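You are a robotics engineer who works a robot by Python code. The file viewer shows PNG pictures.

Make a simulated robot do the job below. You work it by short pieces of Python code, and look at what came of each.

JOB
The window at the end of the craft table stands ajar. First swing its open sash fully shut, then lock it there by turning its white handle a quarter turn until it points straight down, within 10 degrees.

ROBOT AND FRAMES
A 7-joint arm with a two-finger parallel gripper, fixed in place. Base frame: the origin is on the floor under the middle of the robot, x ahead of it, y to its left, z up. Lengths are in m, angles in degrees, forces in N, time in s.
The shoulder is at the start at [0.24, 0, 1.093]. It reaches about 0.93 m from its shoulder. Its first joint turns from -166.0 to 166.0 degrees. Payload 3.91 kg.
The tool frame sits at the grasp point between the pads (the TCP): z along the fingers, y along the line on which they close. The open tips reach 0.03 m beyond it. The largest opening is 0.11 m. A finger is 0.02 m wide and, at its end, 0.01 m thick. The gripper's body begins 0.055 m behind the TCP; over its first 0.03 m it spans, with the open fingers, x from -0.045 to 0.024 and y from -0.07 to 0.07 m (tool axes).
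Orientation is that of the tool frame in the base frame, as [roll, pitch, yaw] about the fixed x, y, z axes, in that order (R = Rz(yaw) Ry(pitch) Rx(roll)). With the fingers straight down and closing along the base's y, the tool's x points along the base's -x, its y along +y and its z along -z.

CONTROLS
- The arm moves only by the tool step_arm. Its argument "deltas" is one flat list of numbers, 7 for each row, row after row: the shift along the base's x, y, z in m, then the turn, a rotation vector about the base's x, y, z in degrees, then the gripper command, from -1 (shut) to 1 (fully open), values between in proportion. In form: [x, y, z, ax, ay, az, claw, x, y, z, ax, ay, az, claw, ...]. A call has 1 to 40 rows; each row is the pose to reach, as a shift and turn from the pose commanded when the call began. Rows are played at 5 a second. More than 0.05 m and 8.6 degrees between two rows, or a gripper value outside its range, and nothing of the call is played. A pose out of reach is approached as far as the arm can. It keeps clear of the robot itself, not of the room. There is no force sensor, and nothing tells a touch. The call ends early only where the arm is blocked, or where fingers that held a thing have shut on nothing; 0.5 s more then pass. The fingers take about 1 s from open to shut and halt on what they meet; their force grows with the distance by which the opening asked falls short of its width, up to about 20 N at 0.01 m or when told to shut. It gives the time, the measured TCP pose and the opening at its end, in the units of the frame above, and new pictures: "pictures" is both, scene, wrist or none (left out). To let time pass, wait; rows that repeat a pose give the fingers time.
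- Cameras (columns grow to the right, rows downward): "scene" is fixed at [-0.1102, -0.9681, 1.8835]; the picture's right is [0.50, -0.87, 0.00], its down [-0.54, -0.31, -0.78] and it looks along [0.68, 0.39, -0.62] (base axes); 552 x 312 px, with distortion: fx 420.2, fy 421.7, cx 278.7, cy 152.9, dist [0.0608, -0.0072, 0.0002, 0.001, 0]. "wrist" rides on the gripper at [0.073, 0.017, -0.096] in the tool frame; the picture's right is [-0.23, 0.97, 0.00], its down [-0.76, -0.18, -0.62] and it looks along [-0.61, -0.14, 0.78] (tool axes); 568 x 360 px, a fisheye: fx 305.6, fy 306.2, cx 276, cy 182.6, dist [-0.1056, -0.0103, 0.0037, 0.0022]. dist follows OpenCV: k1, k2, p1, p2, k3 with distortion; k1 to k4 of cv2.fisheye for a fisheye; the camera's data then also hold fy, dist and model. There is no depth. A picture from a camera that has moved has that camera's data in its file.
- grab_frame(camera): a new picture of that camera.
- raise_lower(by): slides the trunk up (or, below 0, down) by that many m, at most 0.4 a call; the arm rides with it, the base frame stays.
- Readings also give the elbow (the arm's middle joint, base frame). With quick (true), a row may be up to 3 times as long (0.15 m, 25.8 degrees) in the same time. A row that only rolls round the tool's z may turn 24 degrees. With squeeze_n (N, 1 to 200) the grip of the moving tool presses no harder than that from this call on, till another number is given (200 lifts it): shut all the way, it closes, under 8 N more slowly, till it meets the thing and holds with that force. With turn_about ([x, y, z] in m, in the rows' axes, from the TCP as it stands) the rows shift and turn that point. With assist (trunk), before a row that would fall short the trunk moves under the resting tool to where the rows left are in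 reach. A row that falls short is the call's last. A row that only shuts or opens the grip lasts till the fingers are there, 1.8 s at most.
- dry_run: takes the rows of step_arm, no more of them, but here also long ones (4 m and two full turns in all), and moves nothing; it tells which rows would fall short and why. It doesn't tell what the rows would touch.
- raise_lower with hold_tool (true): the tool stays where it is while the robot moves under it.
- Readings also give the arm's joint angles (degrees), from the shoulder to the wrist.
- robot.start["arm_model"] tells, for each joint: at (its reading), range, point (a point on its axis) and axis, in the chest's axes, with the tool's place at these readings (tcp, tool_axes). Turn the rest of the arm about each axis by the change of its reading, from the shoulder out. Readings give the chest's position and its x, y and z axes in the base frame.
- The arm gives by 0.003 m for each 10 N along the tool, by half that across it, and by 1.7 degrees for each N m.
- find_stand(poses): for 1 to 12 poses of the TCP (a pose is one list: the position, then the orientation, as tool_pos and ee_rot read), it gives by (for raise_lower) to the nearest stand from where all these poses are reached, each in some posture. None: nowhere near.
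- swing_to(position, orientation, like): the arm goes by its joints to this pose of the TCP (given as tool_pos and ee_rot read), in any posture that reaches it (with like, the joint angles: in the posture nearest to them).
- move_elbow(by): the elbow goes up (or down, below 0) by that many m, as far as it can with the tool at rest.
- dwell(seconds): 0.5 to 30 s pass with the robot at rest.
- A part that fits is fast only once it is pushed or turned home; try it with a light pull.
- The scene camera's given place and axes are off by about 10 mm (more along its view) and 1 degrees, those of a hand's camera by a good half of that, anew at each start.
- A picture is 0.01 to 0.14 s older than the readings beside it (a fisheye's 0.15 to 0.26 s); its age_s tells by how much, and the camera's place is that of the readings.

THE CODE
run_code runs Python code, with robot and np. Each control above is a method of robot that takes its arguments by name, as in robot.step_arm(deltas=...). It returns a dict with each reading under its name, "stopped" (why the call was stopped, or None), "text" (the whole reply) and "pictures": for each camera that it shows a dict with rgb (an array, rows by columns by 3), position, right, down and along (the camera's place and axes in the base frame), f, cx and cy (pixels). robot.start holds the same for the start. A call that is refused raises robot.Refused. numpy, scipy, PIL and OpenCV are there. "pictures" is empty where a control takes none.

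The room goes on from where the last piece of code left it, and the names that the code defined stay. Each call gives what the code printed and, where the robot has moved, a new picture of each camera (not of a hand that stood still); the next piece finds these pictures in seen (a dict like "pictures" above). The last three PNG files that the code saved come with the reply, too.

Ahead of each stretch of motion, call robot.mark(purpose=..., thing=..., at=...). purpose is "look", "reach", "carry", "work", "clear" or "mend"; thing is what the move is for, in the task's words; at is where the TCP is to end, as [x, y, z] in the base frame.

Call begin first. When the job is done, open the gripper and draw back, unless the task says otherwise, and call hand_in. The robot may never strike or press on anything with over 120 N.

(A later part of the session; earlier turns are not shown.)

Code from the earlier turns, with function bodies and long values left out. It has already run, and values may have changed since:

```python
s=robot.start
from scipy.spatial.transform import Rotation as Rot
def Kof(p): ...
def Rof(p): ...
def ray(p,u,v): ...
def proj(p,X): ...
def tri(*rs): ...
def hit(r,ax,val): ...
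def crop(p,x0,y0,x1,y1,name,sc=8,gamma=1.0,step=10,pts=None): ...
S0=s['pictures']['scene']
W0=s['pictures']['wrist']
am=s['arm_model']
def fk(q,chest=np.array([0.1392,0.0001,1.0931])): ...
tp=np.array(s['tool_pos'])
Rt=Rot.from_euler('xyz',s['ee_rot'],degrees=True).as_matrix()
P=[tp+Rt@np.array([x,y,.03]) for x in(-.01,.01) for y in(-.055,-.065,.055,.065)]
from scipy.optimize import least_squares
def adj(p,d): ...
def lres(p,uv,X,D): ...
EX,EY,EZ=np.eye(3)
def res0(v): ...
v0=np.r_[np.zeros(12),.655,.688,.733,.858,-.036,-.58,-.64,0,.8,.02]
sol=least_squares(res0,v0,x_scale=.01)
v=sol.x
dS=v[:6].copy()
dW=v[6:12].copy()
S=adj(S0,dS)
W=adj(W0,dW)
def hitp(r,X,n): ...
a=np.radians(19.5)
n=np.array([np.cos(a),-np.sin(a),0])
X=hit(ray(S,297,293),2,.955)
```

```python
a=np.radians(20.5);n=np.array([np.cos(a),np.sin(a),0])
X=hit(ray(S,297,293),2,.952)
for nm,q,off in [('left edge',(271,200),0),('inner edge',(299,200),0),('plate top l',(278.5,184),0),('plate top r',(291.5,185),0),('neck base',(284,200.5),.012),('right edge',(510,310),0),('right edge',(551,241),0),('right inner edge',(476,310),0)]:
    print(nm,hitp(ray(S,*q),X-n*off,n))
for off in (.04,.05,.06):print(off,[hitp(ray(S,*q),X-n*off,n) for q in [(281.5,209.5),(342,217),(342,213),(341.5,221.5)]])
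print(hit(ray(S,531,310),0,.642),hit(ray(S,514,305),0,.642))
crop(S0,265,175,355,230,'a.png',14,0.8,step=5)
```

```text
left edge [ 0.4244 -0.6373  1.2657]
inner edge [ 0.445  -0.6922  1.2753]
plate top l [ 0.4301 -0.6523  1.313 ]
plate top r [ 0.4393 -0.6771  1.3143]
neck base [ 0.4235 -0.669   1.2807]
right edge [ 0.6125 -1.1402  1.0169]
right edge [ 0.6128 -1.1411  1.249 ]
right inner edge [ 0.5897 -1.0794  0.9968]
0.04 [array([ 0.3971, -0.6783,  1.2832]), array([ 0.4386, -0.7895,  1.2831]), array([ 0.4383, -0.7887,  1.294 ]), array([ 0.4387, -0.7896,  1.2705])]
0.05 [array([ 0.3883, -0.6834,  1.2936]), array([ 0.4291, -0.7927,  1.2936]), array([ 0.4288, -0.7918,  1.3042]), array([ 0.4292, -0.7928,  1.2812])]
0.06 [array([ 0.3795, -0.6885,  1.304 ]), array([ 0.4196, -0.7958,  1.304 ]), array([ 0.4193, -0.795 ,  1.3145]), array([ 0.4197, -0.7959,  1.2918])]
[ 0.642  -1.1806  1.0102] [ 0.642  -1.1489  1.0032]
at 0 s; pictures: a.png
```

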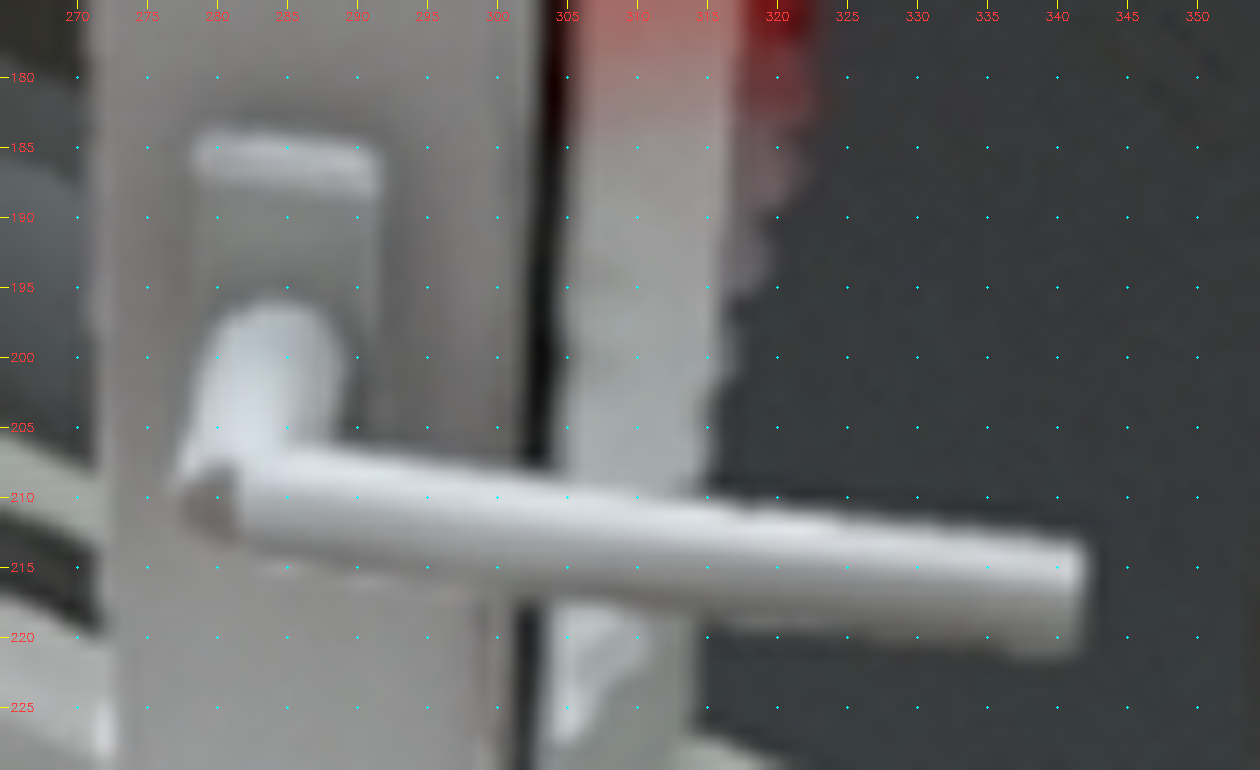

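```python
def Rtool(yaw,side,pitch=0):
    z=np.array([1,0,0.]);x=np.array([0,side,0.]);R=np.c_[x,np.cross(z,x),z]
    return Rot.from_euler('z',yaw,degrees=True).as_matrix()@Rot.from_euler('y',pitch,degrees=True).as_matrix()@R
def Rz(a):return Rot.from_euler('z',a,degrees=True).as_matrix()
def Rx(a):return Rot.from_euler('x',a,degrees=True).as_matrix()
def eul(R):return list(Rot.from_matrix(R).as_euler('xyz',degrees=True))
def rows(poses,p0,R0):
    out=[]
    for p,R,g in poses: out+=list(np.array(p)-p0)+list(Rot.from_matrix(R@R0.T).as_rotvec(degrees=True))+[g]
    return [float(x) for x in out]
lo,hi=np.array(am['range']).T
def ik(p,R,q0,ch=1.0931):
    def f(q):
        a,b,_=fk(q,np.array([.1392,0,ch]));return np.r_[(a-p)*1000,Rot.from_matrix(b@R.T).as_rotvec(degrees=True)*3,(q-q0)*.02]
    r=least_squares(f,np.clip(q0,lo+.01,hi-.01),bounds=(lo,hi));return r.x,np.linalg.norm(r.fun[:6])
H=np.array([.615,-1.145,0]);A0=np.array([.398,-.677,1.281]);ang=20.5
u0=Rz(ang)@np.array([0,-1,0.])
for side in(1,-1):
  for lean in (-30,-35):
    G=A0+u0*.055;Rg=Rtool(ang+lean,side)
    pre=G-Rg[:,2]*.09
    Gc=H+Rz(-ang)@(G-H);Ac=H+Rz(-ang)@(A0-H);Rc=Rtool(lean,side)
    keys=[(np.array([.38,-.45,1.26]),(Rot.from_rotvec(Rot.from_matrix(Rg@Rt.T).as_rotvec()*.55).as_matrix()@Rt)),(pre,Rg),(G,Rg),(Gc,Rc)]+[(Ac+Rx(t)@(Gc-Ac),Rx(t)@Rc) for t in(45,90)]
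    print('side',side,'lean',lean)
    q=np.array(s['joint angles']);pp,RR=tp,Rt
    for p,R in keys:
        for t in np.linspace(0,1,6)[1:]:
            q,e=ik(pp+(p-pp)*t,Rot.from_rotvec(Rot.from_matrix(R@RR.T).as_rotvec()*t).as_matrix()@RR,q,1.16)
        pp,RR=p,R;print(p,np.round(q),round(e,1),fk(q,np.array([.1392,0,1.16]))[2][3])
    try: print(robot.dry_run(deltas=rows([(p,R,0) for p,R in keys],tp,Rt))['text'])
    except robot.Refused as e: print(e)
    print(robot.find_stand(poses=[[float(x) for x in list(p)+eul(R)] for p,R in keys])['text'])
```

```text
side 1 lean -30
[ 0.38 -0.45  1.26] [ 122.   78.  -40.   93.  -60.  101. -152.] 0.0 [ 0.0666 -0.3144  1.113 ]
[ 0.3285 -0.7137  1.281 ] [ 110.   83.  -32.   41.  -59.   79. -153.] 0.0 [ 0.1318 -0.3451  1.1442]
[ 0.4173 -0.7285  1.281 ] [ 102.   85.  -34.   37.  -61.   73. -154.] 0.0 [ 0.182  -0.3572  1.1554]
[ 0.5756 -0.6856  1.281 ] [ 104.   78.  -51.   74.  -95.   34. -107.] 0.0 [ 0.1825 -0.3529  1.1041]
[ 0.5756 -0.6695  1.2421] [103.  84. -53.  68. -88.  55. -71.] 0.0 [ 0.1882 -0.3577  1.1428]
[ 0.5756 -0.6306  1.226 ] [ 98.  88. -52.  55. -72.  76. -44.] 0.0 [ 0.2176 -0.361   1.1687]
would fall short: row 6 (row 6: the arm is stretched; short by 0.033 m and 282.0 degrees; another posture of the arm reaches the last pose; with assist the robot looks for a place from which the rows are in reach)
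by: None
side 1 lean -35
[ 0.38 -0.45  1.26] [ 123.   77.  -39.   95.  -62.   99. -150.] 0.0 [ 0.062 -0.311  1.108]
[ 0.3301 -0.706   1.281 ] [ 114.   78.  -32.   54.  -64.   72. -146.] 0.0 [ 0.1135 -0.3357  1.1114]
[ 0.4173 -0.7285  1.281 ] [ 105.   81.  -34.   47.  -65.   66. -148.] 0.0 [ 0.1664 -0.353   1.1295]
[ 0.5756 -0.6856  1.281 ] [ 103.   76.  -50.   78. -110.   34.  -95.] 0.0 [ 0.1873 -0.3516  1.0928]
[ 0.5756 -0.6695  1.2421] [ 100.   82.  -48.   69. -100.   60.  -65.] 0.0 [ 0.2024 -0.3589  1.1331]
[ 0.5756 -0.6306  1.226 ] [ 94.  87. -45.  52. -83.  83. -43.] 0.0 [ 0.2404 -0.3616  1.1689]
would fall short: row 6 (row 6: the arm is stretched; short by 0.033 m and 276.0 degrees; another posture of the arm reaches the last pose; with assist the robot looks for a place from which the rows are in reach)
by: None
side -1 lean -30
[ 0.38 -0.45  1.26] [ 164.  124.  -80.  131. -135.    4. -172.] 74.8 [-0.0347 -0.1147  1.3666]
[ 0.3285 -0.7137  1.281 ] [ 118.  105. -102.   37. -164.  -73. -172.] 9.3 [ 0.1059 -0.3252  1.2455]
[ 0.4173 -0.7285  1.281 ] [ 108.  105. -104.   33. -164.  -68. -172.] 7.6 [ 0.1618 -0.3435  1.2429]
[ 0.5756 -0.6856  1.281 ] [ 112.  111.  -98.   74. -164.  -10. -172.] 9.1 [ 0.1446 -0.3256  1.2862]
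[ 0.5756 -0.6695  1.2421] [ 105.  124. -119.   68. -164.  -29. -120.] 0.2 [ 0.1871 -0.3051  1.3473]
[ 0.5756 -0.6306  1.226 ] [  98.  123. -128.   55. -163.  -59.  -78.] 0.0 [ 0.2241 -0.3136  1.3396]
would fall short: row 1, 2, 3, 4, 5, 6 (row 1: joint 6, 7 at its end (1 is at the shoulder); short by 0.229 m and 42.0 degrees; another posture of the arm reaches the last pose; with assist the robot looks for a place from which the rows are in reach)
by: None
side -1 lean -35
[ 0.38 -0.45  1.26] [ 164.  124.  -77.  133. -132.   11. -172.] 73.2 [-0.034  -0.1142  1.3678]
[ 0.3301 -0.706   1.281 ] [ 125.  107. -100.   52. -164.  -61. -172.] 12.7 [ 0.0678 -0.3027  1.2595]
[ 0.4173 -0.7285  1.281 ] [ 114.  107. -102.   45. -164.  -56. -172.] 10.2 [ 0.1292 -0.3311  1.2555]
[ 0.5756 -0.6856  1.281 ] [ 113.  112.  -97.   77. -164.   -2. -172.] 7.8 [ 0.1416 -0.3235  1.2892]
[ 0.5756 -0.6695  1.2421] [ 106.  124. -119.   69. -164.  -27. -120.] 13.4 [ 0.1864 -0.305   1.3473]
[ 0.5756 -0.6306  1.226 ] [  94.  124. -133.   50. -164.  -64.  -76.] 3.6 [ 0.2438 -0.313   1.3413]
would fall short: row 1, 2, 3, 4, 5, 6 (row 1: joint 6, 7 at its end (1 is at the shoulder); short by 0.226 m and 41.0 degrees; another posture of the arm reaches the last pose; with assist the robot looks for a place from which the rows are in reach)
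by: None
at 0 s; pictures: scene, wrist
```

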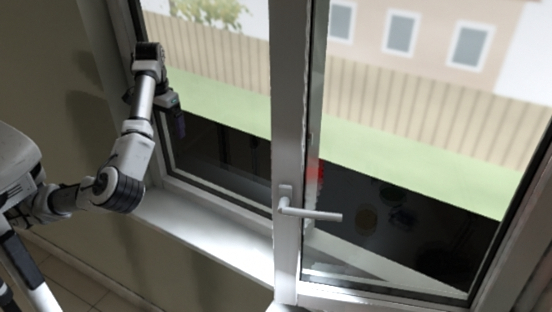

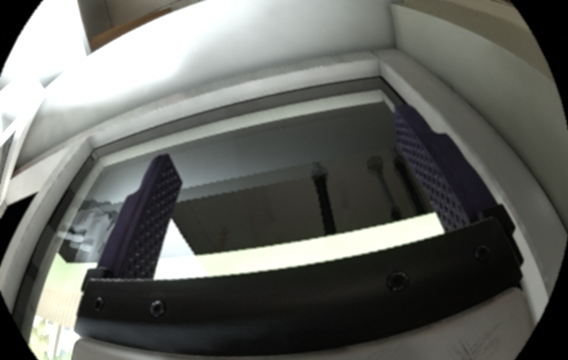

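```python
def rows(poses,p0,R0):
    out=[];prev=np.zeros(3)
    for p,R,g in poses:
        r=Rot.from_matrix(R@R0.T).as_rotvec(degrees=True);nn=np.linalg.norm(r)
        if nn>1:
            r2=r*(nn-360)/nn
            if np.linalg.norm(r2-prev)<np.linalg.norm(r-prev): r=r2
        prev=r;out+=list(np.array(p)-p0)+list(r)+[g]
    return [float(x) for x in out]
for lean in(-25,-30,-35):
    G=A0+u0*.055;Rg=Rtool(ang+lean,1);pre=G-Rg[:,2]*.08
    Gc=H+Rz(-ang)@(G-H);Ac=H+Rz(-ang)@(A0-H);Rc=Rtool(lean,1)
    keys=[(np.array([.38,-.45,1.26]),(Rot.from_rotvec(Rot.from_matrix(Rg@Rt.T).as_rotvec()*.6).as_matrix()@Rt)),(pre,Rg),(G,Rg),(Gc,Rc)]+[(Ac+Rx(t)@(Gc-Ac),Rx(t)@Rc) for t in(30,60,93)]
    print(lean,robot.dry_run(deltas=rows([(p,R,0) for p,R in keys],tp,Rt))['text'])
    print([round(np.linalg.norm(p-R[:,2]*.205-[.2392,0,1.0931]),3) for p,R in keys])
print(np.linalg.norm(fk([0,0,0,2,0,0,0])[2][5]-[.2392,0,1.0931]))
```

```text
-25 would fall short: row 2, 3 (row 2: the arm is stretched; short by 0.029 m and 5.0 degrees; another posture of the arm reaches the last pose; with assist the robot looks for a place from which the rows are in reach)
[np.float64(0.577), np.float64(0.738), np.float64(0.737), np.float64(0.646), np.float64(0.654), np.float64(0.669), np.float64(0.686)]
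-30 every row is in reach
[np.float64(0.567), np.float64(0.714), np.float64(0.72), np.float64(0.633), np.float64(0.646), np.float64(0.668), np.float64(0.694)]
-35 every row is in reach
[np.float64(0.557), np.float64(0.69), np.float64(0.703), np.float64(0.622), np.float64(0.639), np.float64(0.668), np.float64(0.702)]
0.7211607905630484
at 0 s; pictures: scene, wrist
```

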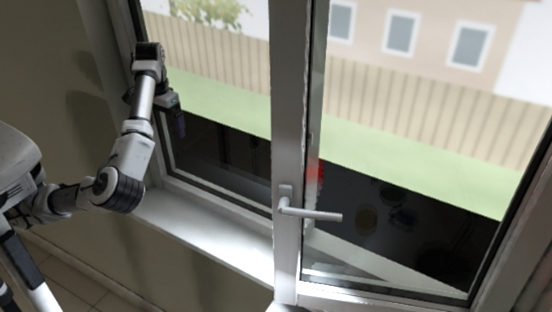

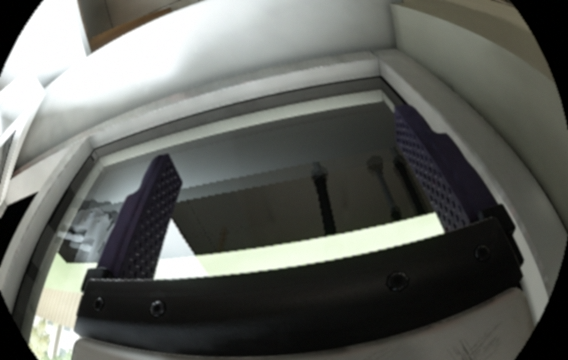

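```python
def pose(r):return np.array(r['tool_pos']),Rot.from_euler('xyz',r['ee_rot'],degrees=True).as_matrix()
def slerp(Ra,Rb,t):return Rot.from_rotvec(Rot.from_matrix(Rb@Ra.T).as_rotvec()*t).as_matrix()@Ra
def bez(P,t):
    P=[np.array(p,float) for p in P]
    while len(P)>1:P=[a+(b-a)*t for a,b in zip(P[:-1],P[1:])]
    return P[0]
def ease(n,k=3):
    w=np.minimum(np.minimum(np.arange(1,n+1),np.arange(n,0,-1)),k).astype(float);return np.cumsum(w)/w.sum()
lean=-32;Rg=Rtool(ang+lean,1);P1=np.array([.32,-.665,1.281])
robot.mark(purpose='reach',thing='white handle',at=[float(x) for x in P1])
r=robot.raise_lower(by=.07);print(r['text'])
p0,R0=pose(r)
path=[(bez([p0,[.42,-.30,1.281],[.30,-.48,1.281],P1],t),slerp(R0,Rg,t),1-.8*t) for t in ease(19)]
q=np.array(r['joint angles']);ch=r['chest position'][2]
for p,R,g in path:
    q,e=ik(p,R,q,ch)
    pts=np.array([p+R@np.array(x) for x in [(0,.065,.03),(0,-.065,.03),(.11,.02,-.09),(-.045,.07,-.055),(-.045,-.07,-.055),(0,0,-.24)]])
    print(p,np.round(q),round(e,1),'maxx',round(pts[:,0].max(),3),'miny',round(pts[:,1].min(),3))
print(robot.dry_run(deltas=rows(path,p0,R0))['text'])
```

```text
clock: 1.4
tool_pos: [0.5829, -0.184, 1.2808]
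ee_rot: [-179.9, 0.1, -180.0]
grip_width: 0.1102
joint angles: [85.4, 112.0, -56.0, 102.5, -58.1, 115.1, -148.8]
elbow: [0.2939, -0.3246, 1.3165]
trunk travel left (down, up): [-0.678, 0.005]
chest position: [0.1405, -0.0, 1.1625]
chest axes: [[1.0, 0.0, -0.0002], [0.0, 1.0, 0.0001], [0.0002, -0.0001, 1.0]]
[ 0.5734 -0.1909  1.2808] [  88.  111.  -55.  104.  -58.  114. -148.] 0.0 maxx 0.619 miny -0.263
[ 0.5546 -0.2051  1.2808] [  92.  108.  -52.  106.  -57.  113. -147.] 0.0 maxx 0.6 miny -0.282
[ 0.5273 -0.2275  1.2809] [  99.  104.  -48.  108.  -57.  111. -146.] 0.0 maxx 0.572 miny -0.31
[ 0.5012 -0.2511  1.2809] [ 104.   99.  -45.  110.  -57.  110. -145.] 0.0 maxx 0.544 miny -0.338
[ 0.4763 -0.2757  1.2809] [ 109.   95.  -42.  110.  -57.  109. -145.] 0.0 maxx 0.516 miny -0.366
[ 0.4528 -0.3015  1.2809] [ 113.   91.  -41.  109.  -57.  108. -145.] 0.0 maxx 0.489 miny -0.394
[ 0.4307 -0.3281  1.2809] [ 117.   87.  -39.  108.  -57.  106. -145.] 0.0 maxx 0.469 miny -0.422
[ 0.4103 -0.3557  1.281 ] [ 119.   84.  -38.  105.  -58.  105. -146.] 0.0 maxx 0.452 miny -0.45
[ 0.3915 -0.3841  1.281 ] [ 121.   81.  -37.  102.  -58.  104. -146.] 0.0 maxx 0.436 miny -0.477
[ 0.3747 -0.4133  1.281 ] [ 123.   78.  -36.   99.  -59.  102. -146.] 0.0 maxx 0.422 miny -0.503
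[ 0.3597 -0.4431  1.281 ] [ 124.   76.  -35.   95.  -60.  100. -146.] 0.0 maxx 0.408 miny -0.529
[ 0.3469 -0.4736  1.281 ] [ 124.   75.  -35.   91.  -60.   98. -146.] 0.0 maxx 0.395 miny -0.554
[ 0.3362 -0.5046  1.281 ] [ 124.   74.  -34.   86.  -61.   95. -146.] 0.0 maxx 0.384 miny -0.579
[ 0.3279 -0.536   1.281 ] [ 123.   73.  -33.   82.  -62.   92. -145.] 0.0 maxx 0.374 miny -0.604
[ 0.322  -0.5679  1.281 ] [ 122.   73.  -33.   78.  -62.   88. -144.] 0.0 maxx 0.365 miny -0.628
[ 0.3186 -0.6     1.281 ] [ 121.   72.  -32.   73.  -63.   84. -143.] 0.0 maxx 0.358 miny -0.652
[ 0.3179 -0.6324  1.281 ] [ 119.   72.  -32.   69.  -64.   79. -142.] 0.0 maxx 0.353 miny -0.675
[ 0.319  -0.6541  1.281 ] [ 118.   72.  -31.   66.  -64.   76. -141.] 0.0 maxx 0.35 miny -0.69
[ 0.32  -0.665  1.281] [ 117.   73.  -31.   64.  -64.   74. -141.] 0.0 maxx 0.349 miny -0.698
every row is in reach
at 1 s; pictures: scene, wrist
```

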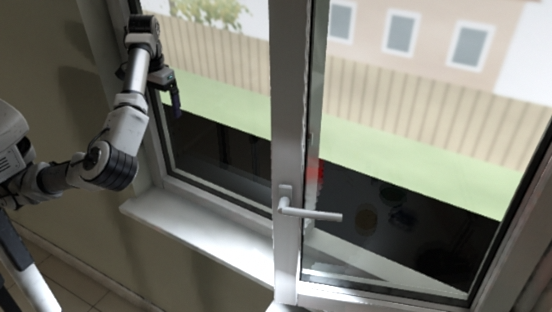

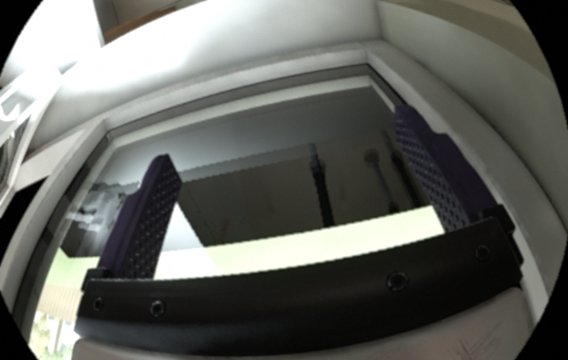

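```python
S1,W1=seen['scene'],seen['wrist'];r1=r
r=robot.step_arm(deltas=rows(path,p0,R0),pictures='both');print(r['text'])
r2=r;S2=robot.grab_frame(camera='scene')['pictures']['scene'];W2=robot.grab_frame(camera='wrist')['pictures']['wrist']
L=[A0,A0+u0*.12]
crop(W2,0,0,568,360,'a.png',3,0.8,step=40,pts=proj(adj(W2,dW),L))
crop(S2,190,160,360,280,'b.png',7,0.7,pts=proj(adj(S2,dS),L+[r['tool_pos']]))
```

```text
clock: 6.1
tool_pos: [0.3189, -0.6636, 1.2794]
ee_rot: [89.8, 0.1, 78.8]
grip_width: 0.0657
joint angles: [109.6, 69.2, -15.9, 64.7, -77.3, 81.7, -138.1]
elbow: [0.1327, -0.3315, 1.0656]
joints allow a turn about the tool's z of: [160.0, -30.0]
trunk travel left (down, up): [-0.678, 0.005]
chest position: [0.1403, 0.0001, 1.1623]
chest axes: [[1.0, 0.0, 0.0], [0.0, 1.0, 0.0], [0.0, 0.0, 1.0]]
at 6 s; pictures: scene, wrist, a.png, b.png
```

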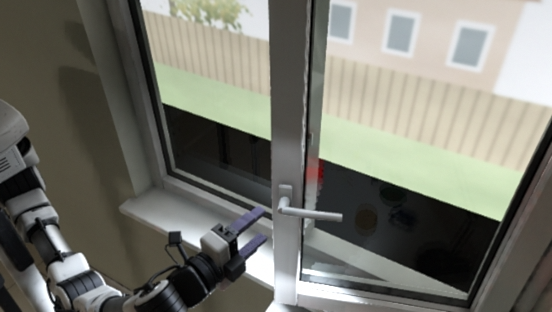

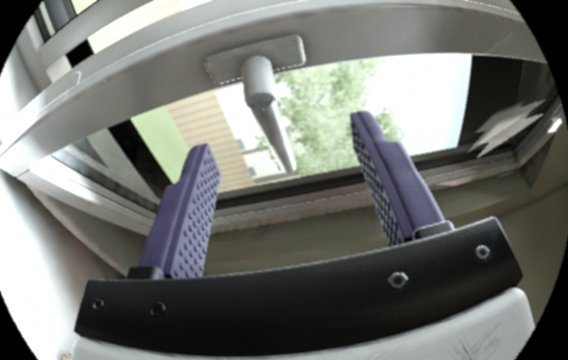

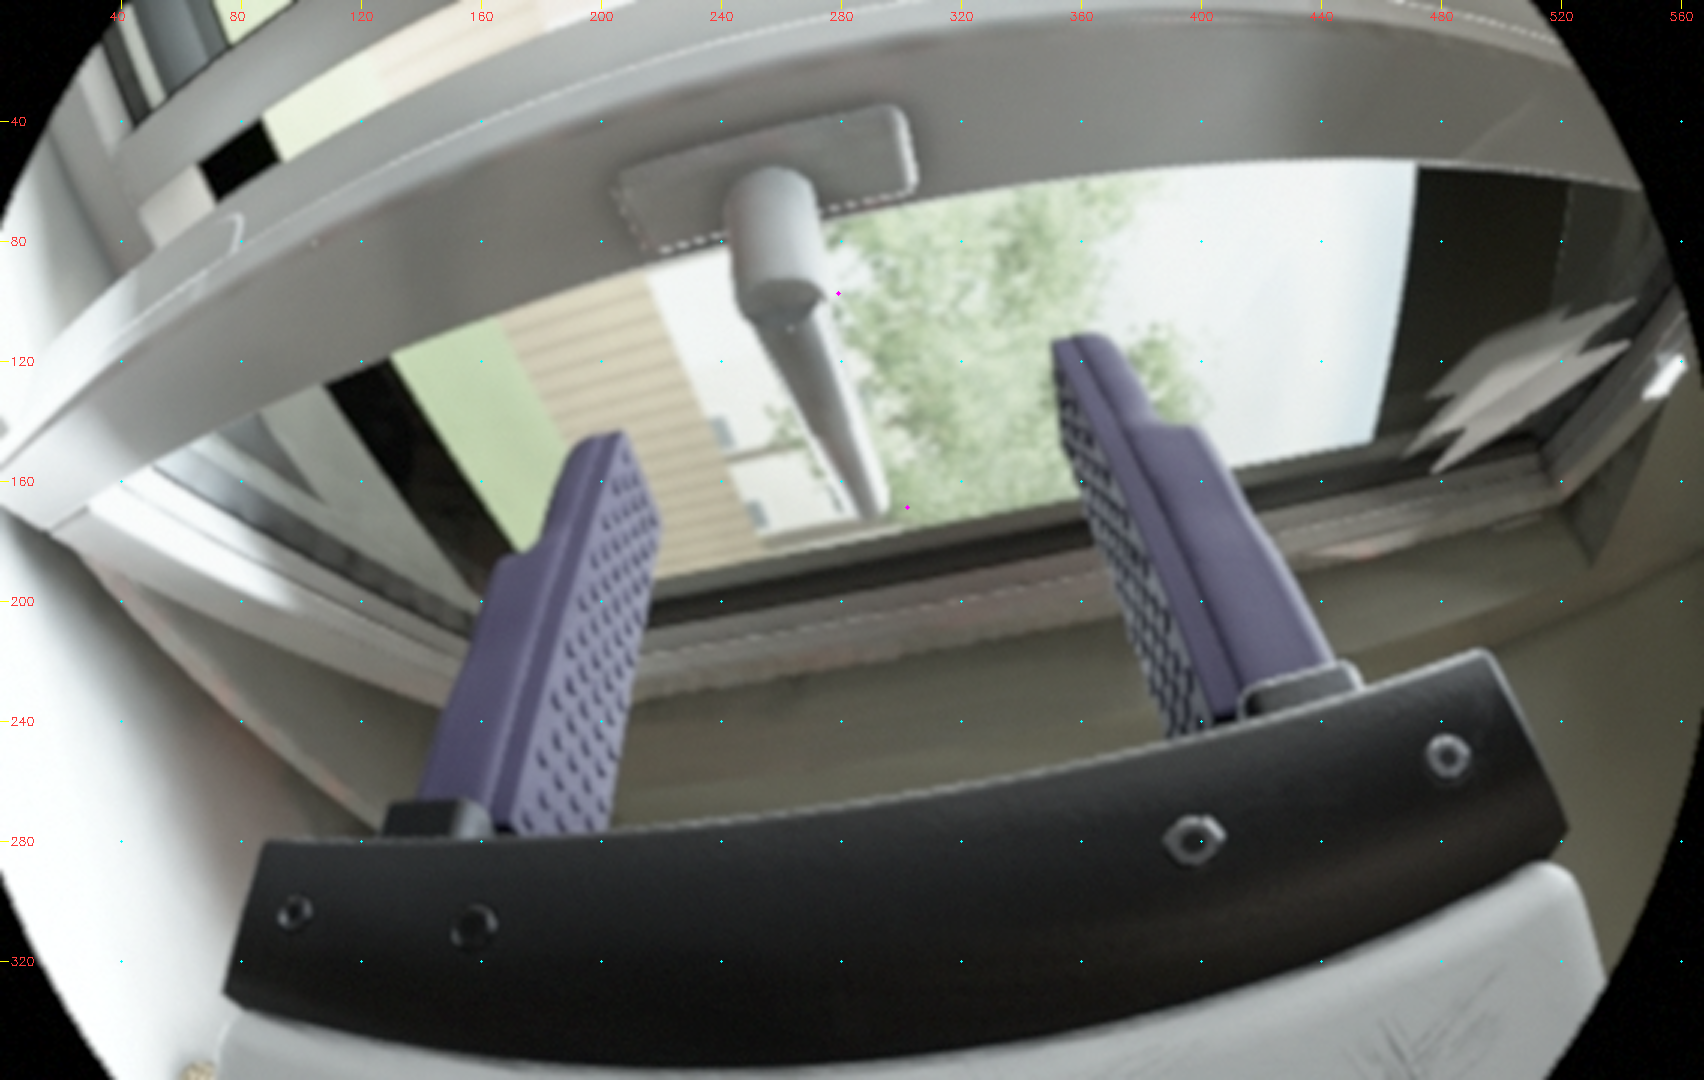

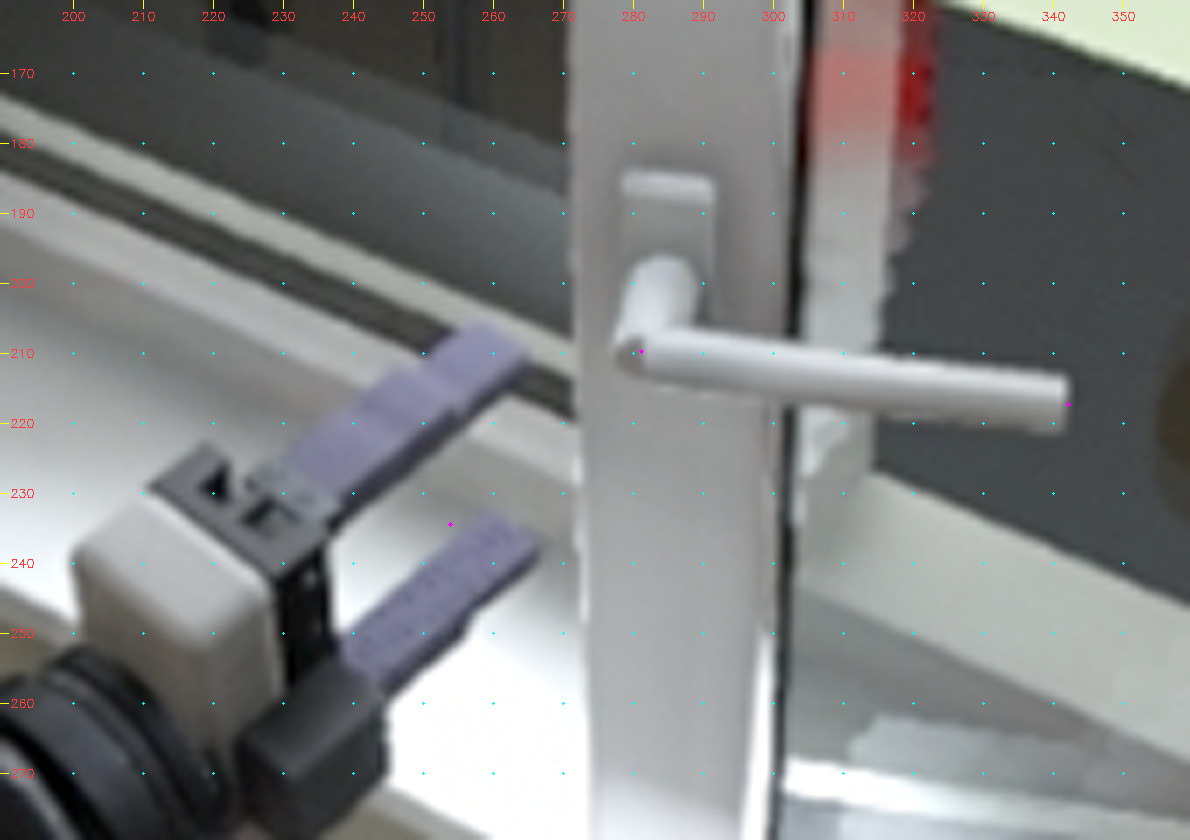

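```python
p2,R2=pose(r2);w=r2['grip_width']/2
tips=[p2+R2@np.array([x,y,.029]) for x in(-.009,.009) for y in(-w,w)]
print(proj(adj(S2,dS),tips),proj(adj(W2,dW),tips))
crop(W2,190,20,370,190,'a.png',7,1,step=10,pts=proj(adj(W2,dW),tips))
crop(S2,235,178,305,250,'b.png',14,0.7,step=5,pts=proj(adj(S2,dS),tips))
crop(W2,0,0,170,240,'c.png',5,1.3)
```

```text
[[268.2454 239.3583]
 [267.4233 215.8049]
 [261.5187 234.6362]
 [260.3674 211.1371]] [[218.6769 174.0548]
 [350.8237 147.6618]
 [206.0221 144.243 ]
 [346.5521 114.3797]]
at 6 s; pictures: a.png, b.png, c.png
```

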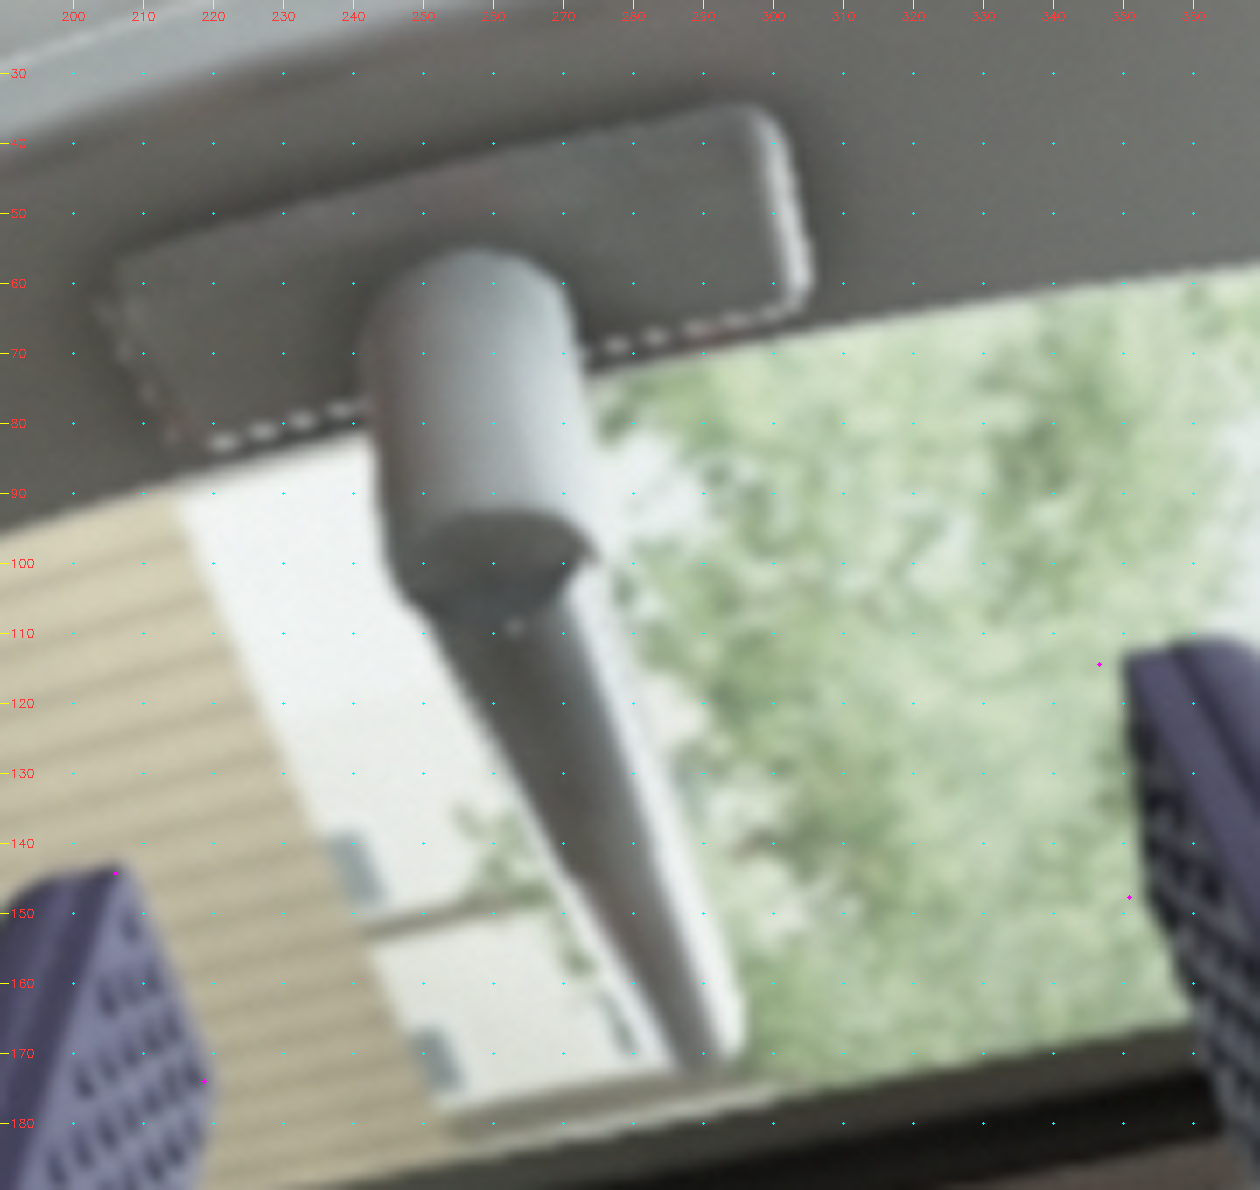

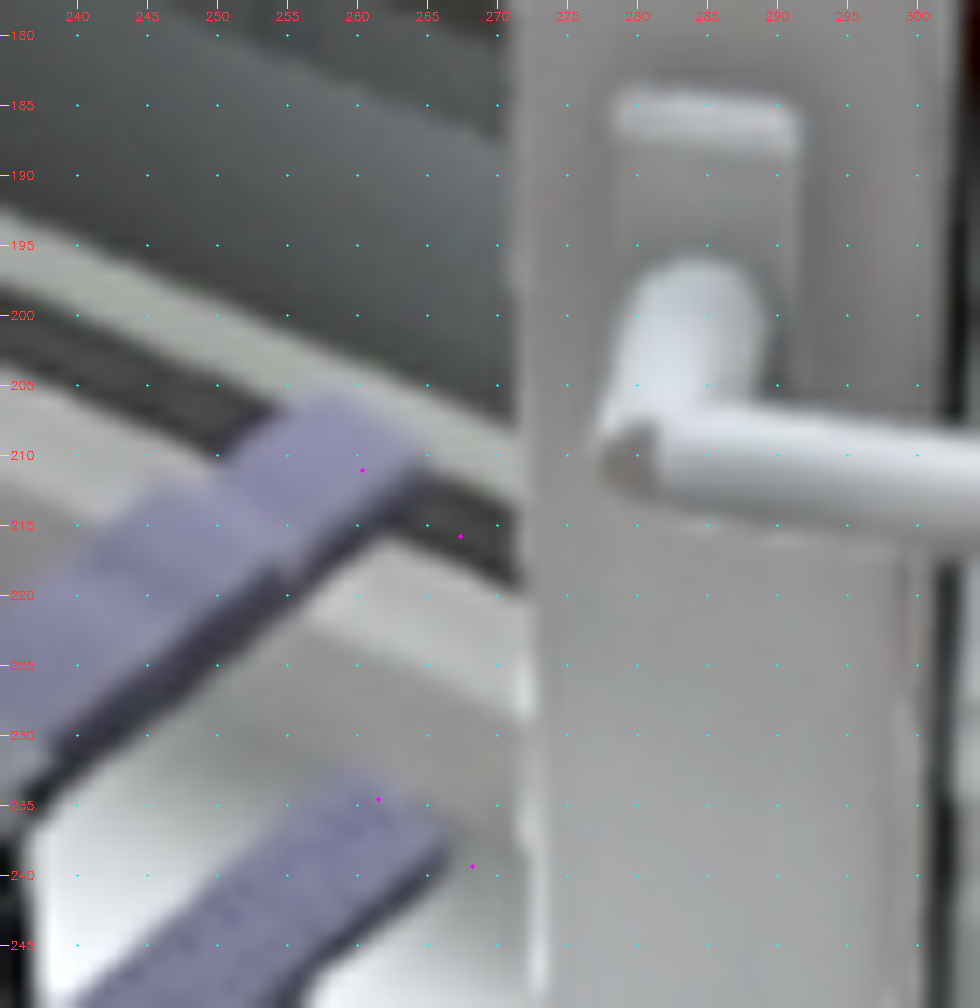

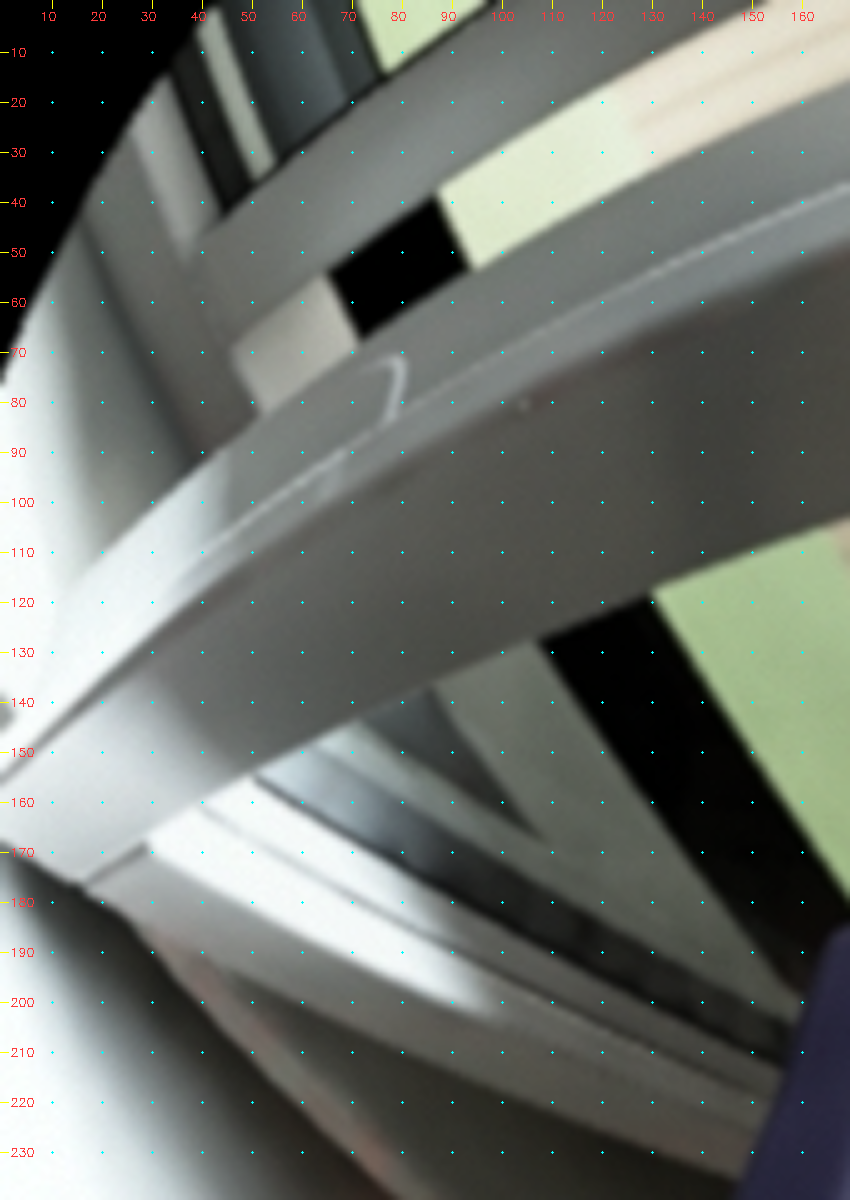

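```python
def res1(v):
    r=list(res0(v[:22]))
    S=adj(S0,v[:6]);W=adj(W2,v[6:12]);Wb=adj(W1,v[6:12]);xf,xg,xo,zf,yL,y1,y2,yaw,zs,yr=v[12:22]
    Rw=Rot.from_rotvec([0,0,yaw]).as_matrix();c=np.array([.655,-.6,0]);T=lambda *a:Rw@(np.array(a)-c)+c
    ax,ay,az,an,Ll,df,dp,sw,zr,zb,wh,zp=v[22:34]
    A=np.array([ax,ay,az]);n=np.array([np.cos(an),np.sin(an),0]);u=np.array([np.sin(an),-np.cos(an),0])
    for i,b in [(0,(266.5,237)),(2,(259.5,232)),(1,(265.5,213))]: r+=list((proj(S,tips[i])[0]-b)*1.5)
    for i,b in [(0,(220.5,173.5)),(1,(353.5,147.5)),(2,(207.3,142.7)),(3,(349.7,112.8))]: r+=list((proj(W,tips[i])[0]-b)/1.5)
    r+=list(proj(W,A)[0]-(260.3,101))+list(proj(S,A)[0]-(281.7,210))
    r+=list(proj(W,A+u*Ll)[0]-(289.5,166.5))+list(proj(S,A+u*Ll)[0]-(341.7,217.3))
    r+=list(proj(W,A+n*dp)[0]-(256.3,66))+list(proj(S,A+n*dp)[0]-(284.5,200))
    r+=list(proj(W,A+n*dp+EZ*zp)[0]-(301.5,49.5))+list(proj(S,A+n*dp+EZ*zp)[0]-(285,187.5))
    F=A+n*df
    X=F+u*sw;X[2]=zr;r+=list(proj(W,X)[0]-(28.5,168.5))+list(proj(S,X)[0]-(297,293))
    r+=[lres(S,(369,303),X,u),lres(W,(97,203),X,u),lres(W,(150,224),X,u)]
    r+=[lres(W,q,X,EZ)/2 for q in [(130,117.5),(214,89),(369,57)]]
    X=F+u*sw;X[2]=zb;r+=list(proj(W,X)[0]-(16.5,177.5))+list(proj(S,X)[0]-(297,305.5))
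    r+=[lres(W,(147,235),X,u)]
    X=F-u*sw;r+=[lres(S,q,X,EZ) for q in [(273.8,295),(267.8,1)]]+[lres(W,q,X,EZ)/3 for q in [(1,156),(169,48)]]
    X=F+u*wh;r+=[lres(S,q,X,EZ) for q in [(510,310),(551,241)]]+[lres(W,q,X,EZ)/2 for q in [(220,233),(320,219.5)]]
    r+=list(proj(W,T(xf,y2,zf))[0]-(46,69.5))+list(proj(W,T(xf,y1,zf))[0]-(37,51))
    r+=[lres(W,q,T(xf,y2,zf),EZ) for q in [(87,37.5),(152,1)]]+[lres(W,(97,1),T(xf,y1,zf),EZ)]
    r+=[lres(W,q,T(xo,y2,zf),Rw@EY) for q in [(65,54),(107,127.5),(160,200)]]
    r+=list((proj(Wb,T(xg,yL,zf))[0]-(368,64))/1.5)+list((proj(Wb,T(xg,y1,zf))[0]-(108,132))/1.5)
    return np.array(r)
v1=np.r_[v,.405,-.675,1.272,np.radians(20.5),.12,.04,.03,.03,.95,.89,.51,.035]
sol=least_squares(res1,v1,x_scale=.01,loss='soft_l1');v1=sol.x
print(v1[:3],np.degrees(v1[3:6]),v1[6:9],np.degrees(v1[9:12]),v1[12:22],v1[22:],np.degrees(v1[25]));print(np.round(sol.fun,1))
dS=v1[:6];dW=v1[6:12];A0=v1[22:25].copy();an=v1[25];n0=np.array([np.cos(an),np.sin(an),0]);u0=np.array([np.sin(an),-np.cos(an),0])
print('hinge-side edge',A0+n0*v1[27]+u0*v1[32])
```

```text
[ 0.006   0.0027 -0.0061] [ 0.3911 -0.485  -0.0165] [-0.0024 -0.0024  0.0061] [ 0.0086 -0.0608  0.5952] [ 0.6429  0.671   0.7145  0.8846 -0.0465 -0.5641 -0.615  -0.005   0.8369
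  0.0028] [ 0.4048 -0.6805  1.2678  0.357   0.1172  0.0447  0.032   0.0304  0.9289
  0.8697  0.5202  0.0326] 20.45436414248925
[ 0.1 -0.1  0.5  0.1 -0.3  0.1  0.6  0.2  0.6 -0.1 -0.1 -0.7 -0.7 -1.3
 -0.4  0.3  0.4  0.3 -0.8  0.2  0.4  0.1 -0.6  1.8  0.2  0.5  4.3 -3.1
 -0.6 -0.5  0.4 -0.1 -0.   0.9  0.4  0.4 -0.3 -0.3 -0.5  0.  -0.5 -0.
  0.2  0.6 -0.3  0.1  0.2 -0.3 -0.6  0.5  1.   0.2  0.5  0.3  0.5  0.1
  0.8 -0.4  0.9 -0.8 -1.4  0.2  0.9  0.4 -0.5  0.6 -0.7 -0.  -0.5 -0.5
  1.2  0.  -0.1  1.3 -0.  -0.4  0.5  0.1  0.1  0.3 -0.3  0.  -0.4 -0.5
 -0.   0.5 -0.7  0.3  0.1 -1.1  0.8  0.4  0.1  1.  -0.7  0.3 -0.5 -1.6
  0.5 -0.6  0.3  4.9  0.1  0.3  0.2 -0.2 -0.  -0.8 -0.3 -0.2 -1.2 -0.5
 -0.5 -0.6 -1.5 -0.4 -0.5 -0.1  0.8 -0.1  0.   0.5 -0.1 -0.3 -0.   1.2
  3.   0.1  0.3  0.1 -0.5 -0.6  0.3 -0.1 -0.  -0.   0.  -0.4 -0.4 -0.2
 -0.4]
hinge-side edge [ 0.6285 -1.1523  1.2678]
at 6 s; pictures: none, as the robot has not moved
```

```python
G=A0+u0*.06
robot.mark(purpose='reach',thing='white handle',at=[float(x) for x in G])
path=[(bez([p2,p2+[.008,-.035,-.008],G-Rg[:,2]*.07,G],t),Rg,.2-.35*t) for t in ease(8)]+[(G,Rg,-1)]
d=rows(path,p2,Rg);t=robot.dry_run(deltas=d)['text'];print(t)
if 'every row' in t:
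    r=robot.step_arm(deltas=d,pictures='none');print(r['text'])
    r3=r;S3=robot.grab_frame(camera='scene')['pictures']['scene'];W3=robot.grab_frame(camera='wrist')['pictures']['wrist']
    L=[A0,A0+u0*.117]
    crop(W3,0,0,568,360,'a.png',2,0.8,step=40,pts=proj(adj(W3,dW),L))
    crop(S3,220,160,390,280,'b.png',7,0.7,pts=proj(adj(S3,dS),L+[r['tool_pos']]))
```

```text
every row is in reach
clock: 9.1
tool_pos: [0.428, -0.7376, 1.2676]
ee_rot: [89.8, 0.0, 78.6]
grip_width: 0.0169
joint angles: [96.6, 80.9, -17.7, 37.1, -77.8, 75.1, -152.8]
elbow: [0.2102, -0.3619, 1.1376]
joints allow a turn about the tool's z of: [330.0, -20.0]
trunk travel left (down, up): [-0.678, 0.005]
chest position: [0.1405, -0.0001, 1.1622]
chest axes: [[1.0, 0.0, -0.0002], [0.0, 1.0, 0.0002], [0.0002, -0.0002, 1.0]]
at 9 s; pictures: scene, wrist, a.png, b.png
```

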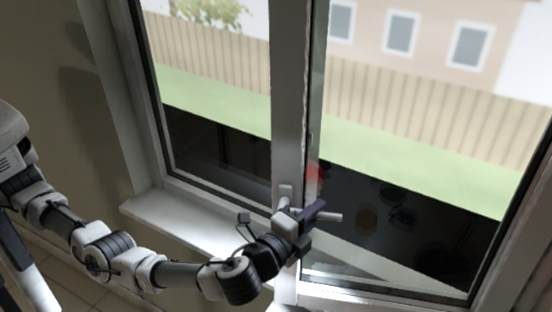

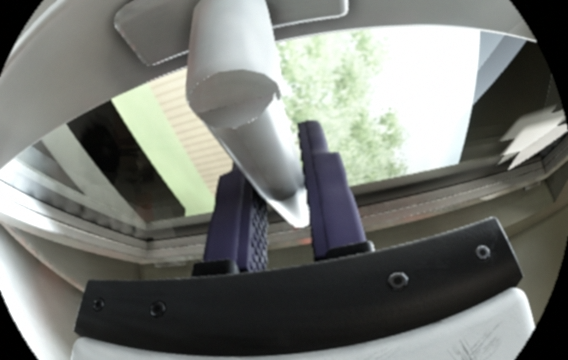

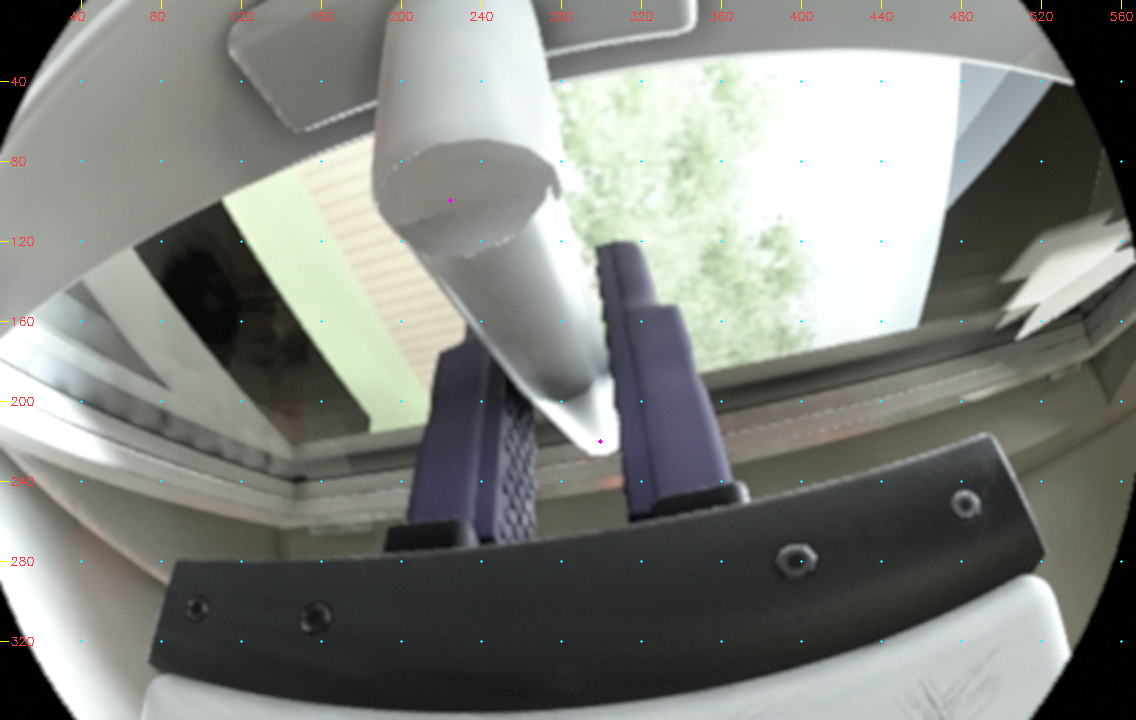

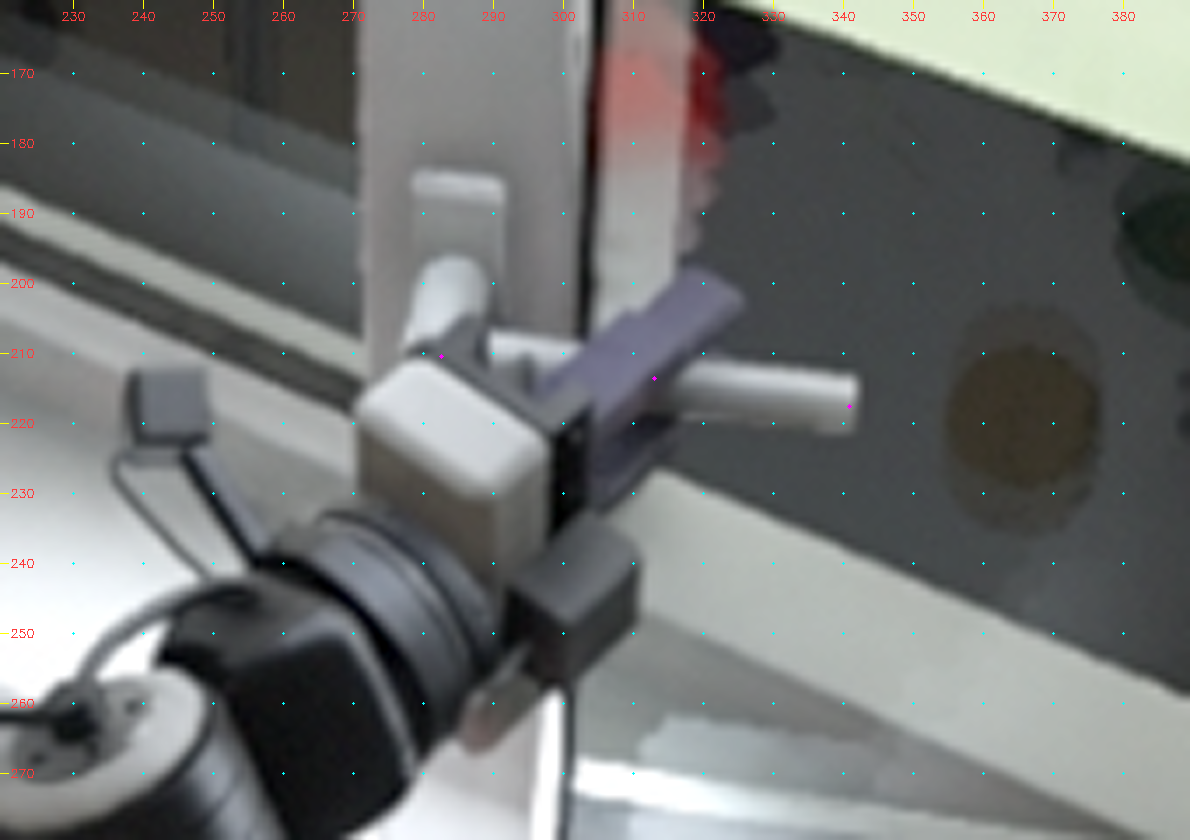

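```python
p3,R3=pose(r3);H=np.array([.627,-1.155,0])
def sw(a):return H+Rz(-a)@(p3-H),Rz(-a)@R3
aa=[.5,1.5,3,5,7,9,11,13,15,16.7,18,19,19.7,20.1,20.4]
robot.mark(purpose='work',thing='open sash',at=[float(x) for x in sw(aa[-1])[0]])
d=rows([(*sw(a),-1) for a in aa],p3,R3);t=robot.dry_run(deltas=d)['text'];print(t)
def look(L,name=''):
    S=robot.grab_frame(camera='scene')['pictures']['scene'];W=robot.grab_frame(camera='wrist')['pictures']['wrist']
    crop(W,0,0,568,360,'a.png',2,0.8,step=40,pts=proj(adj(W,dW),L))
    crop(S,230,90,400,290,'b.png',6,0.7,pts=proj(adj(S,dS),L))
    return S,W
if 'every row' in t:
    r=robot.step_arm(deltas=d,pictures='none');print(r['text'],sw(aa[-1])[0])
    r4=r;L=[H+Rz(-aa[-1])@(x-H) for x in(A0,A0+u0*.117)];S4,W4=look(L)
```

```text
every row is in reach
clock: 12.4
tool_pos: [0.5814, -0.6971, 1.2677]
ee_rot: [90.2, 0.0, 58.5]
grip_width: 0.0169
joint angles: [92.3, 67.9, -31.0, 73.0, -111.5, 44.6, -112.0]
elbow: [0.2437, -0.3453, 1.0559]
joints allow a turn about the tool's z of: [320.0, -60.0]
trunk travel left (down, up): [-0.678, 0.005]
chest position: [0.1403, -0.0004, 1.1629]
chest axes: [[1.0, 0.0, 0.0], [0.0, 1.0, 0.0006], [0.0, -0.0006, 1.0]] [ 0.586  -0.6944  1.2676]
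at 12 s; pictures: scene, wrist, a.png, b.png
```

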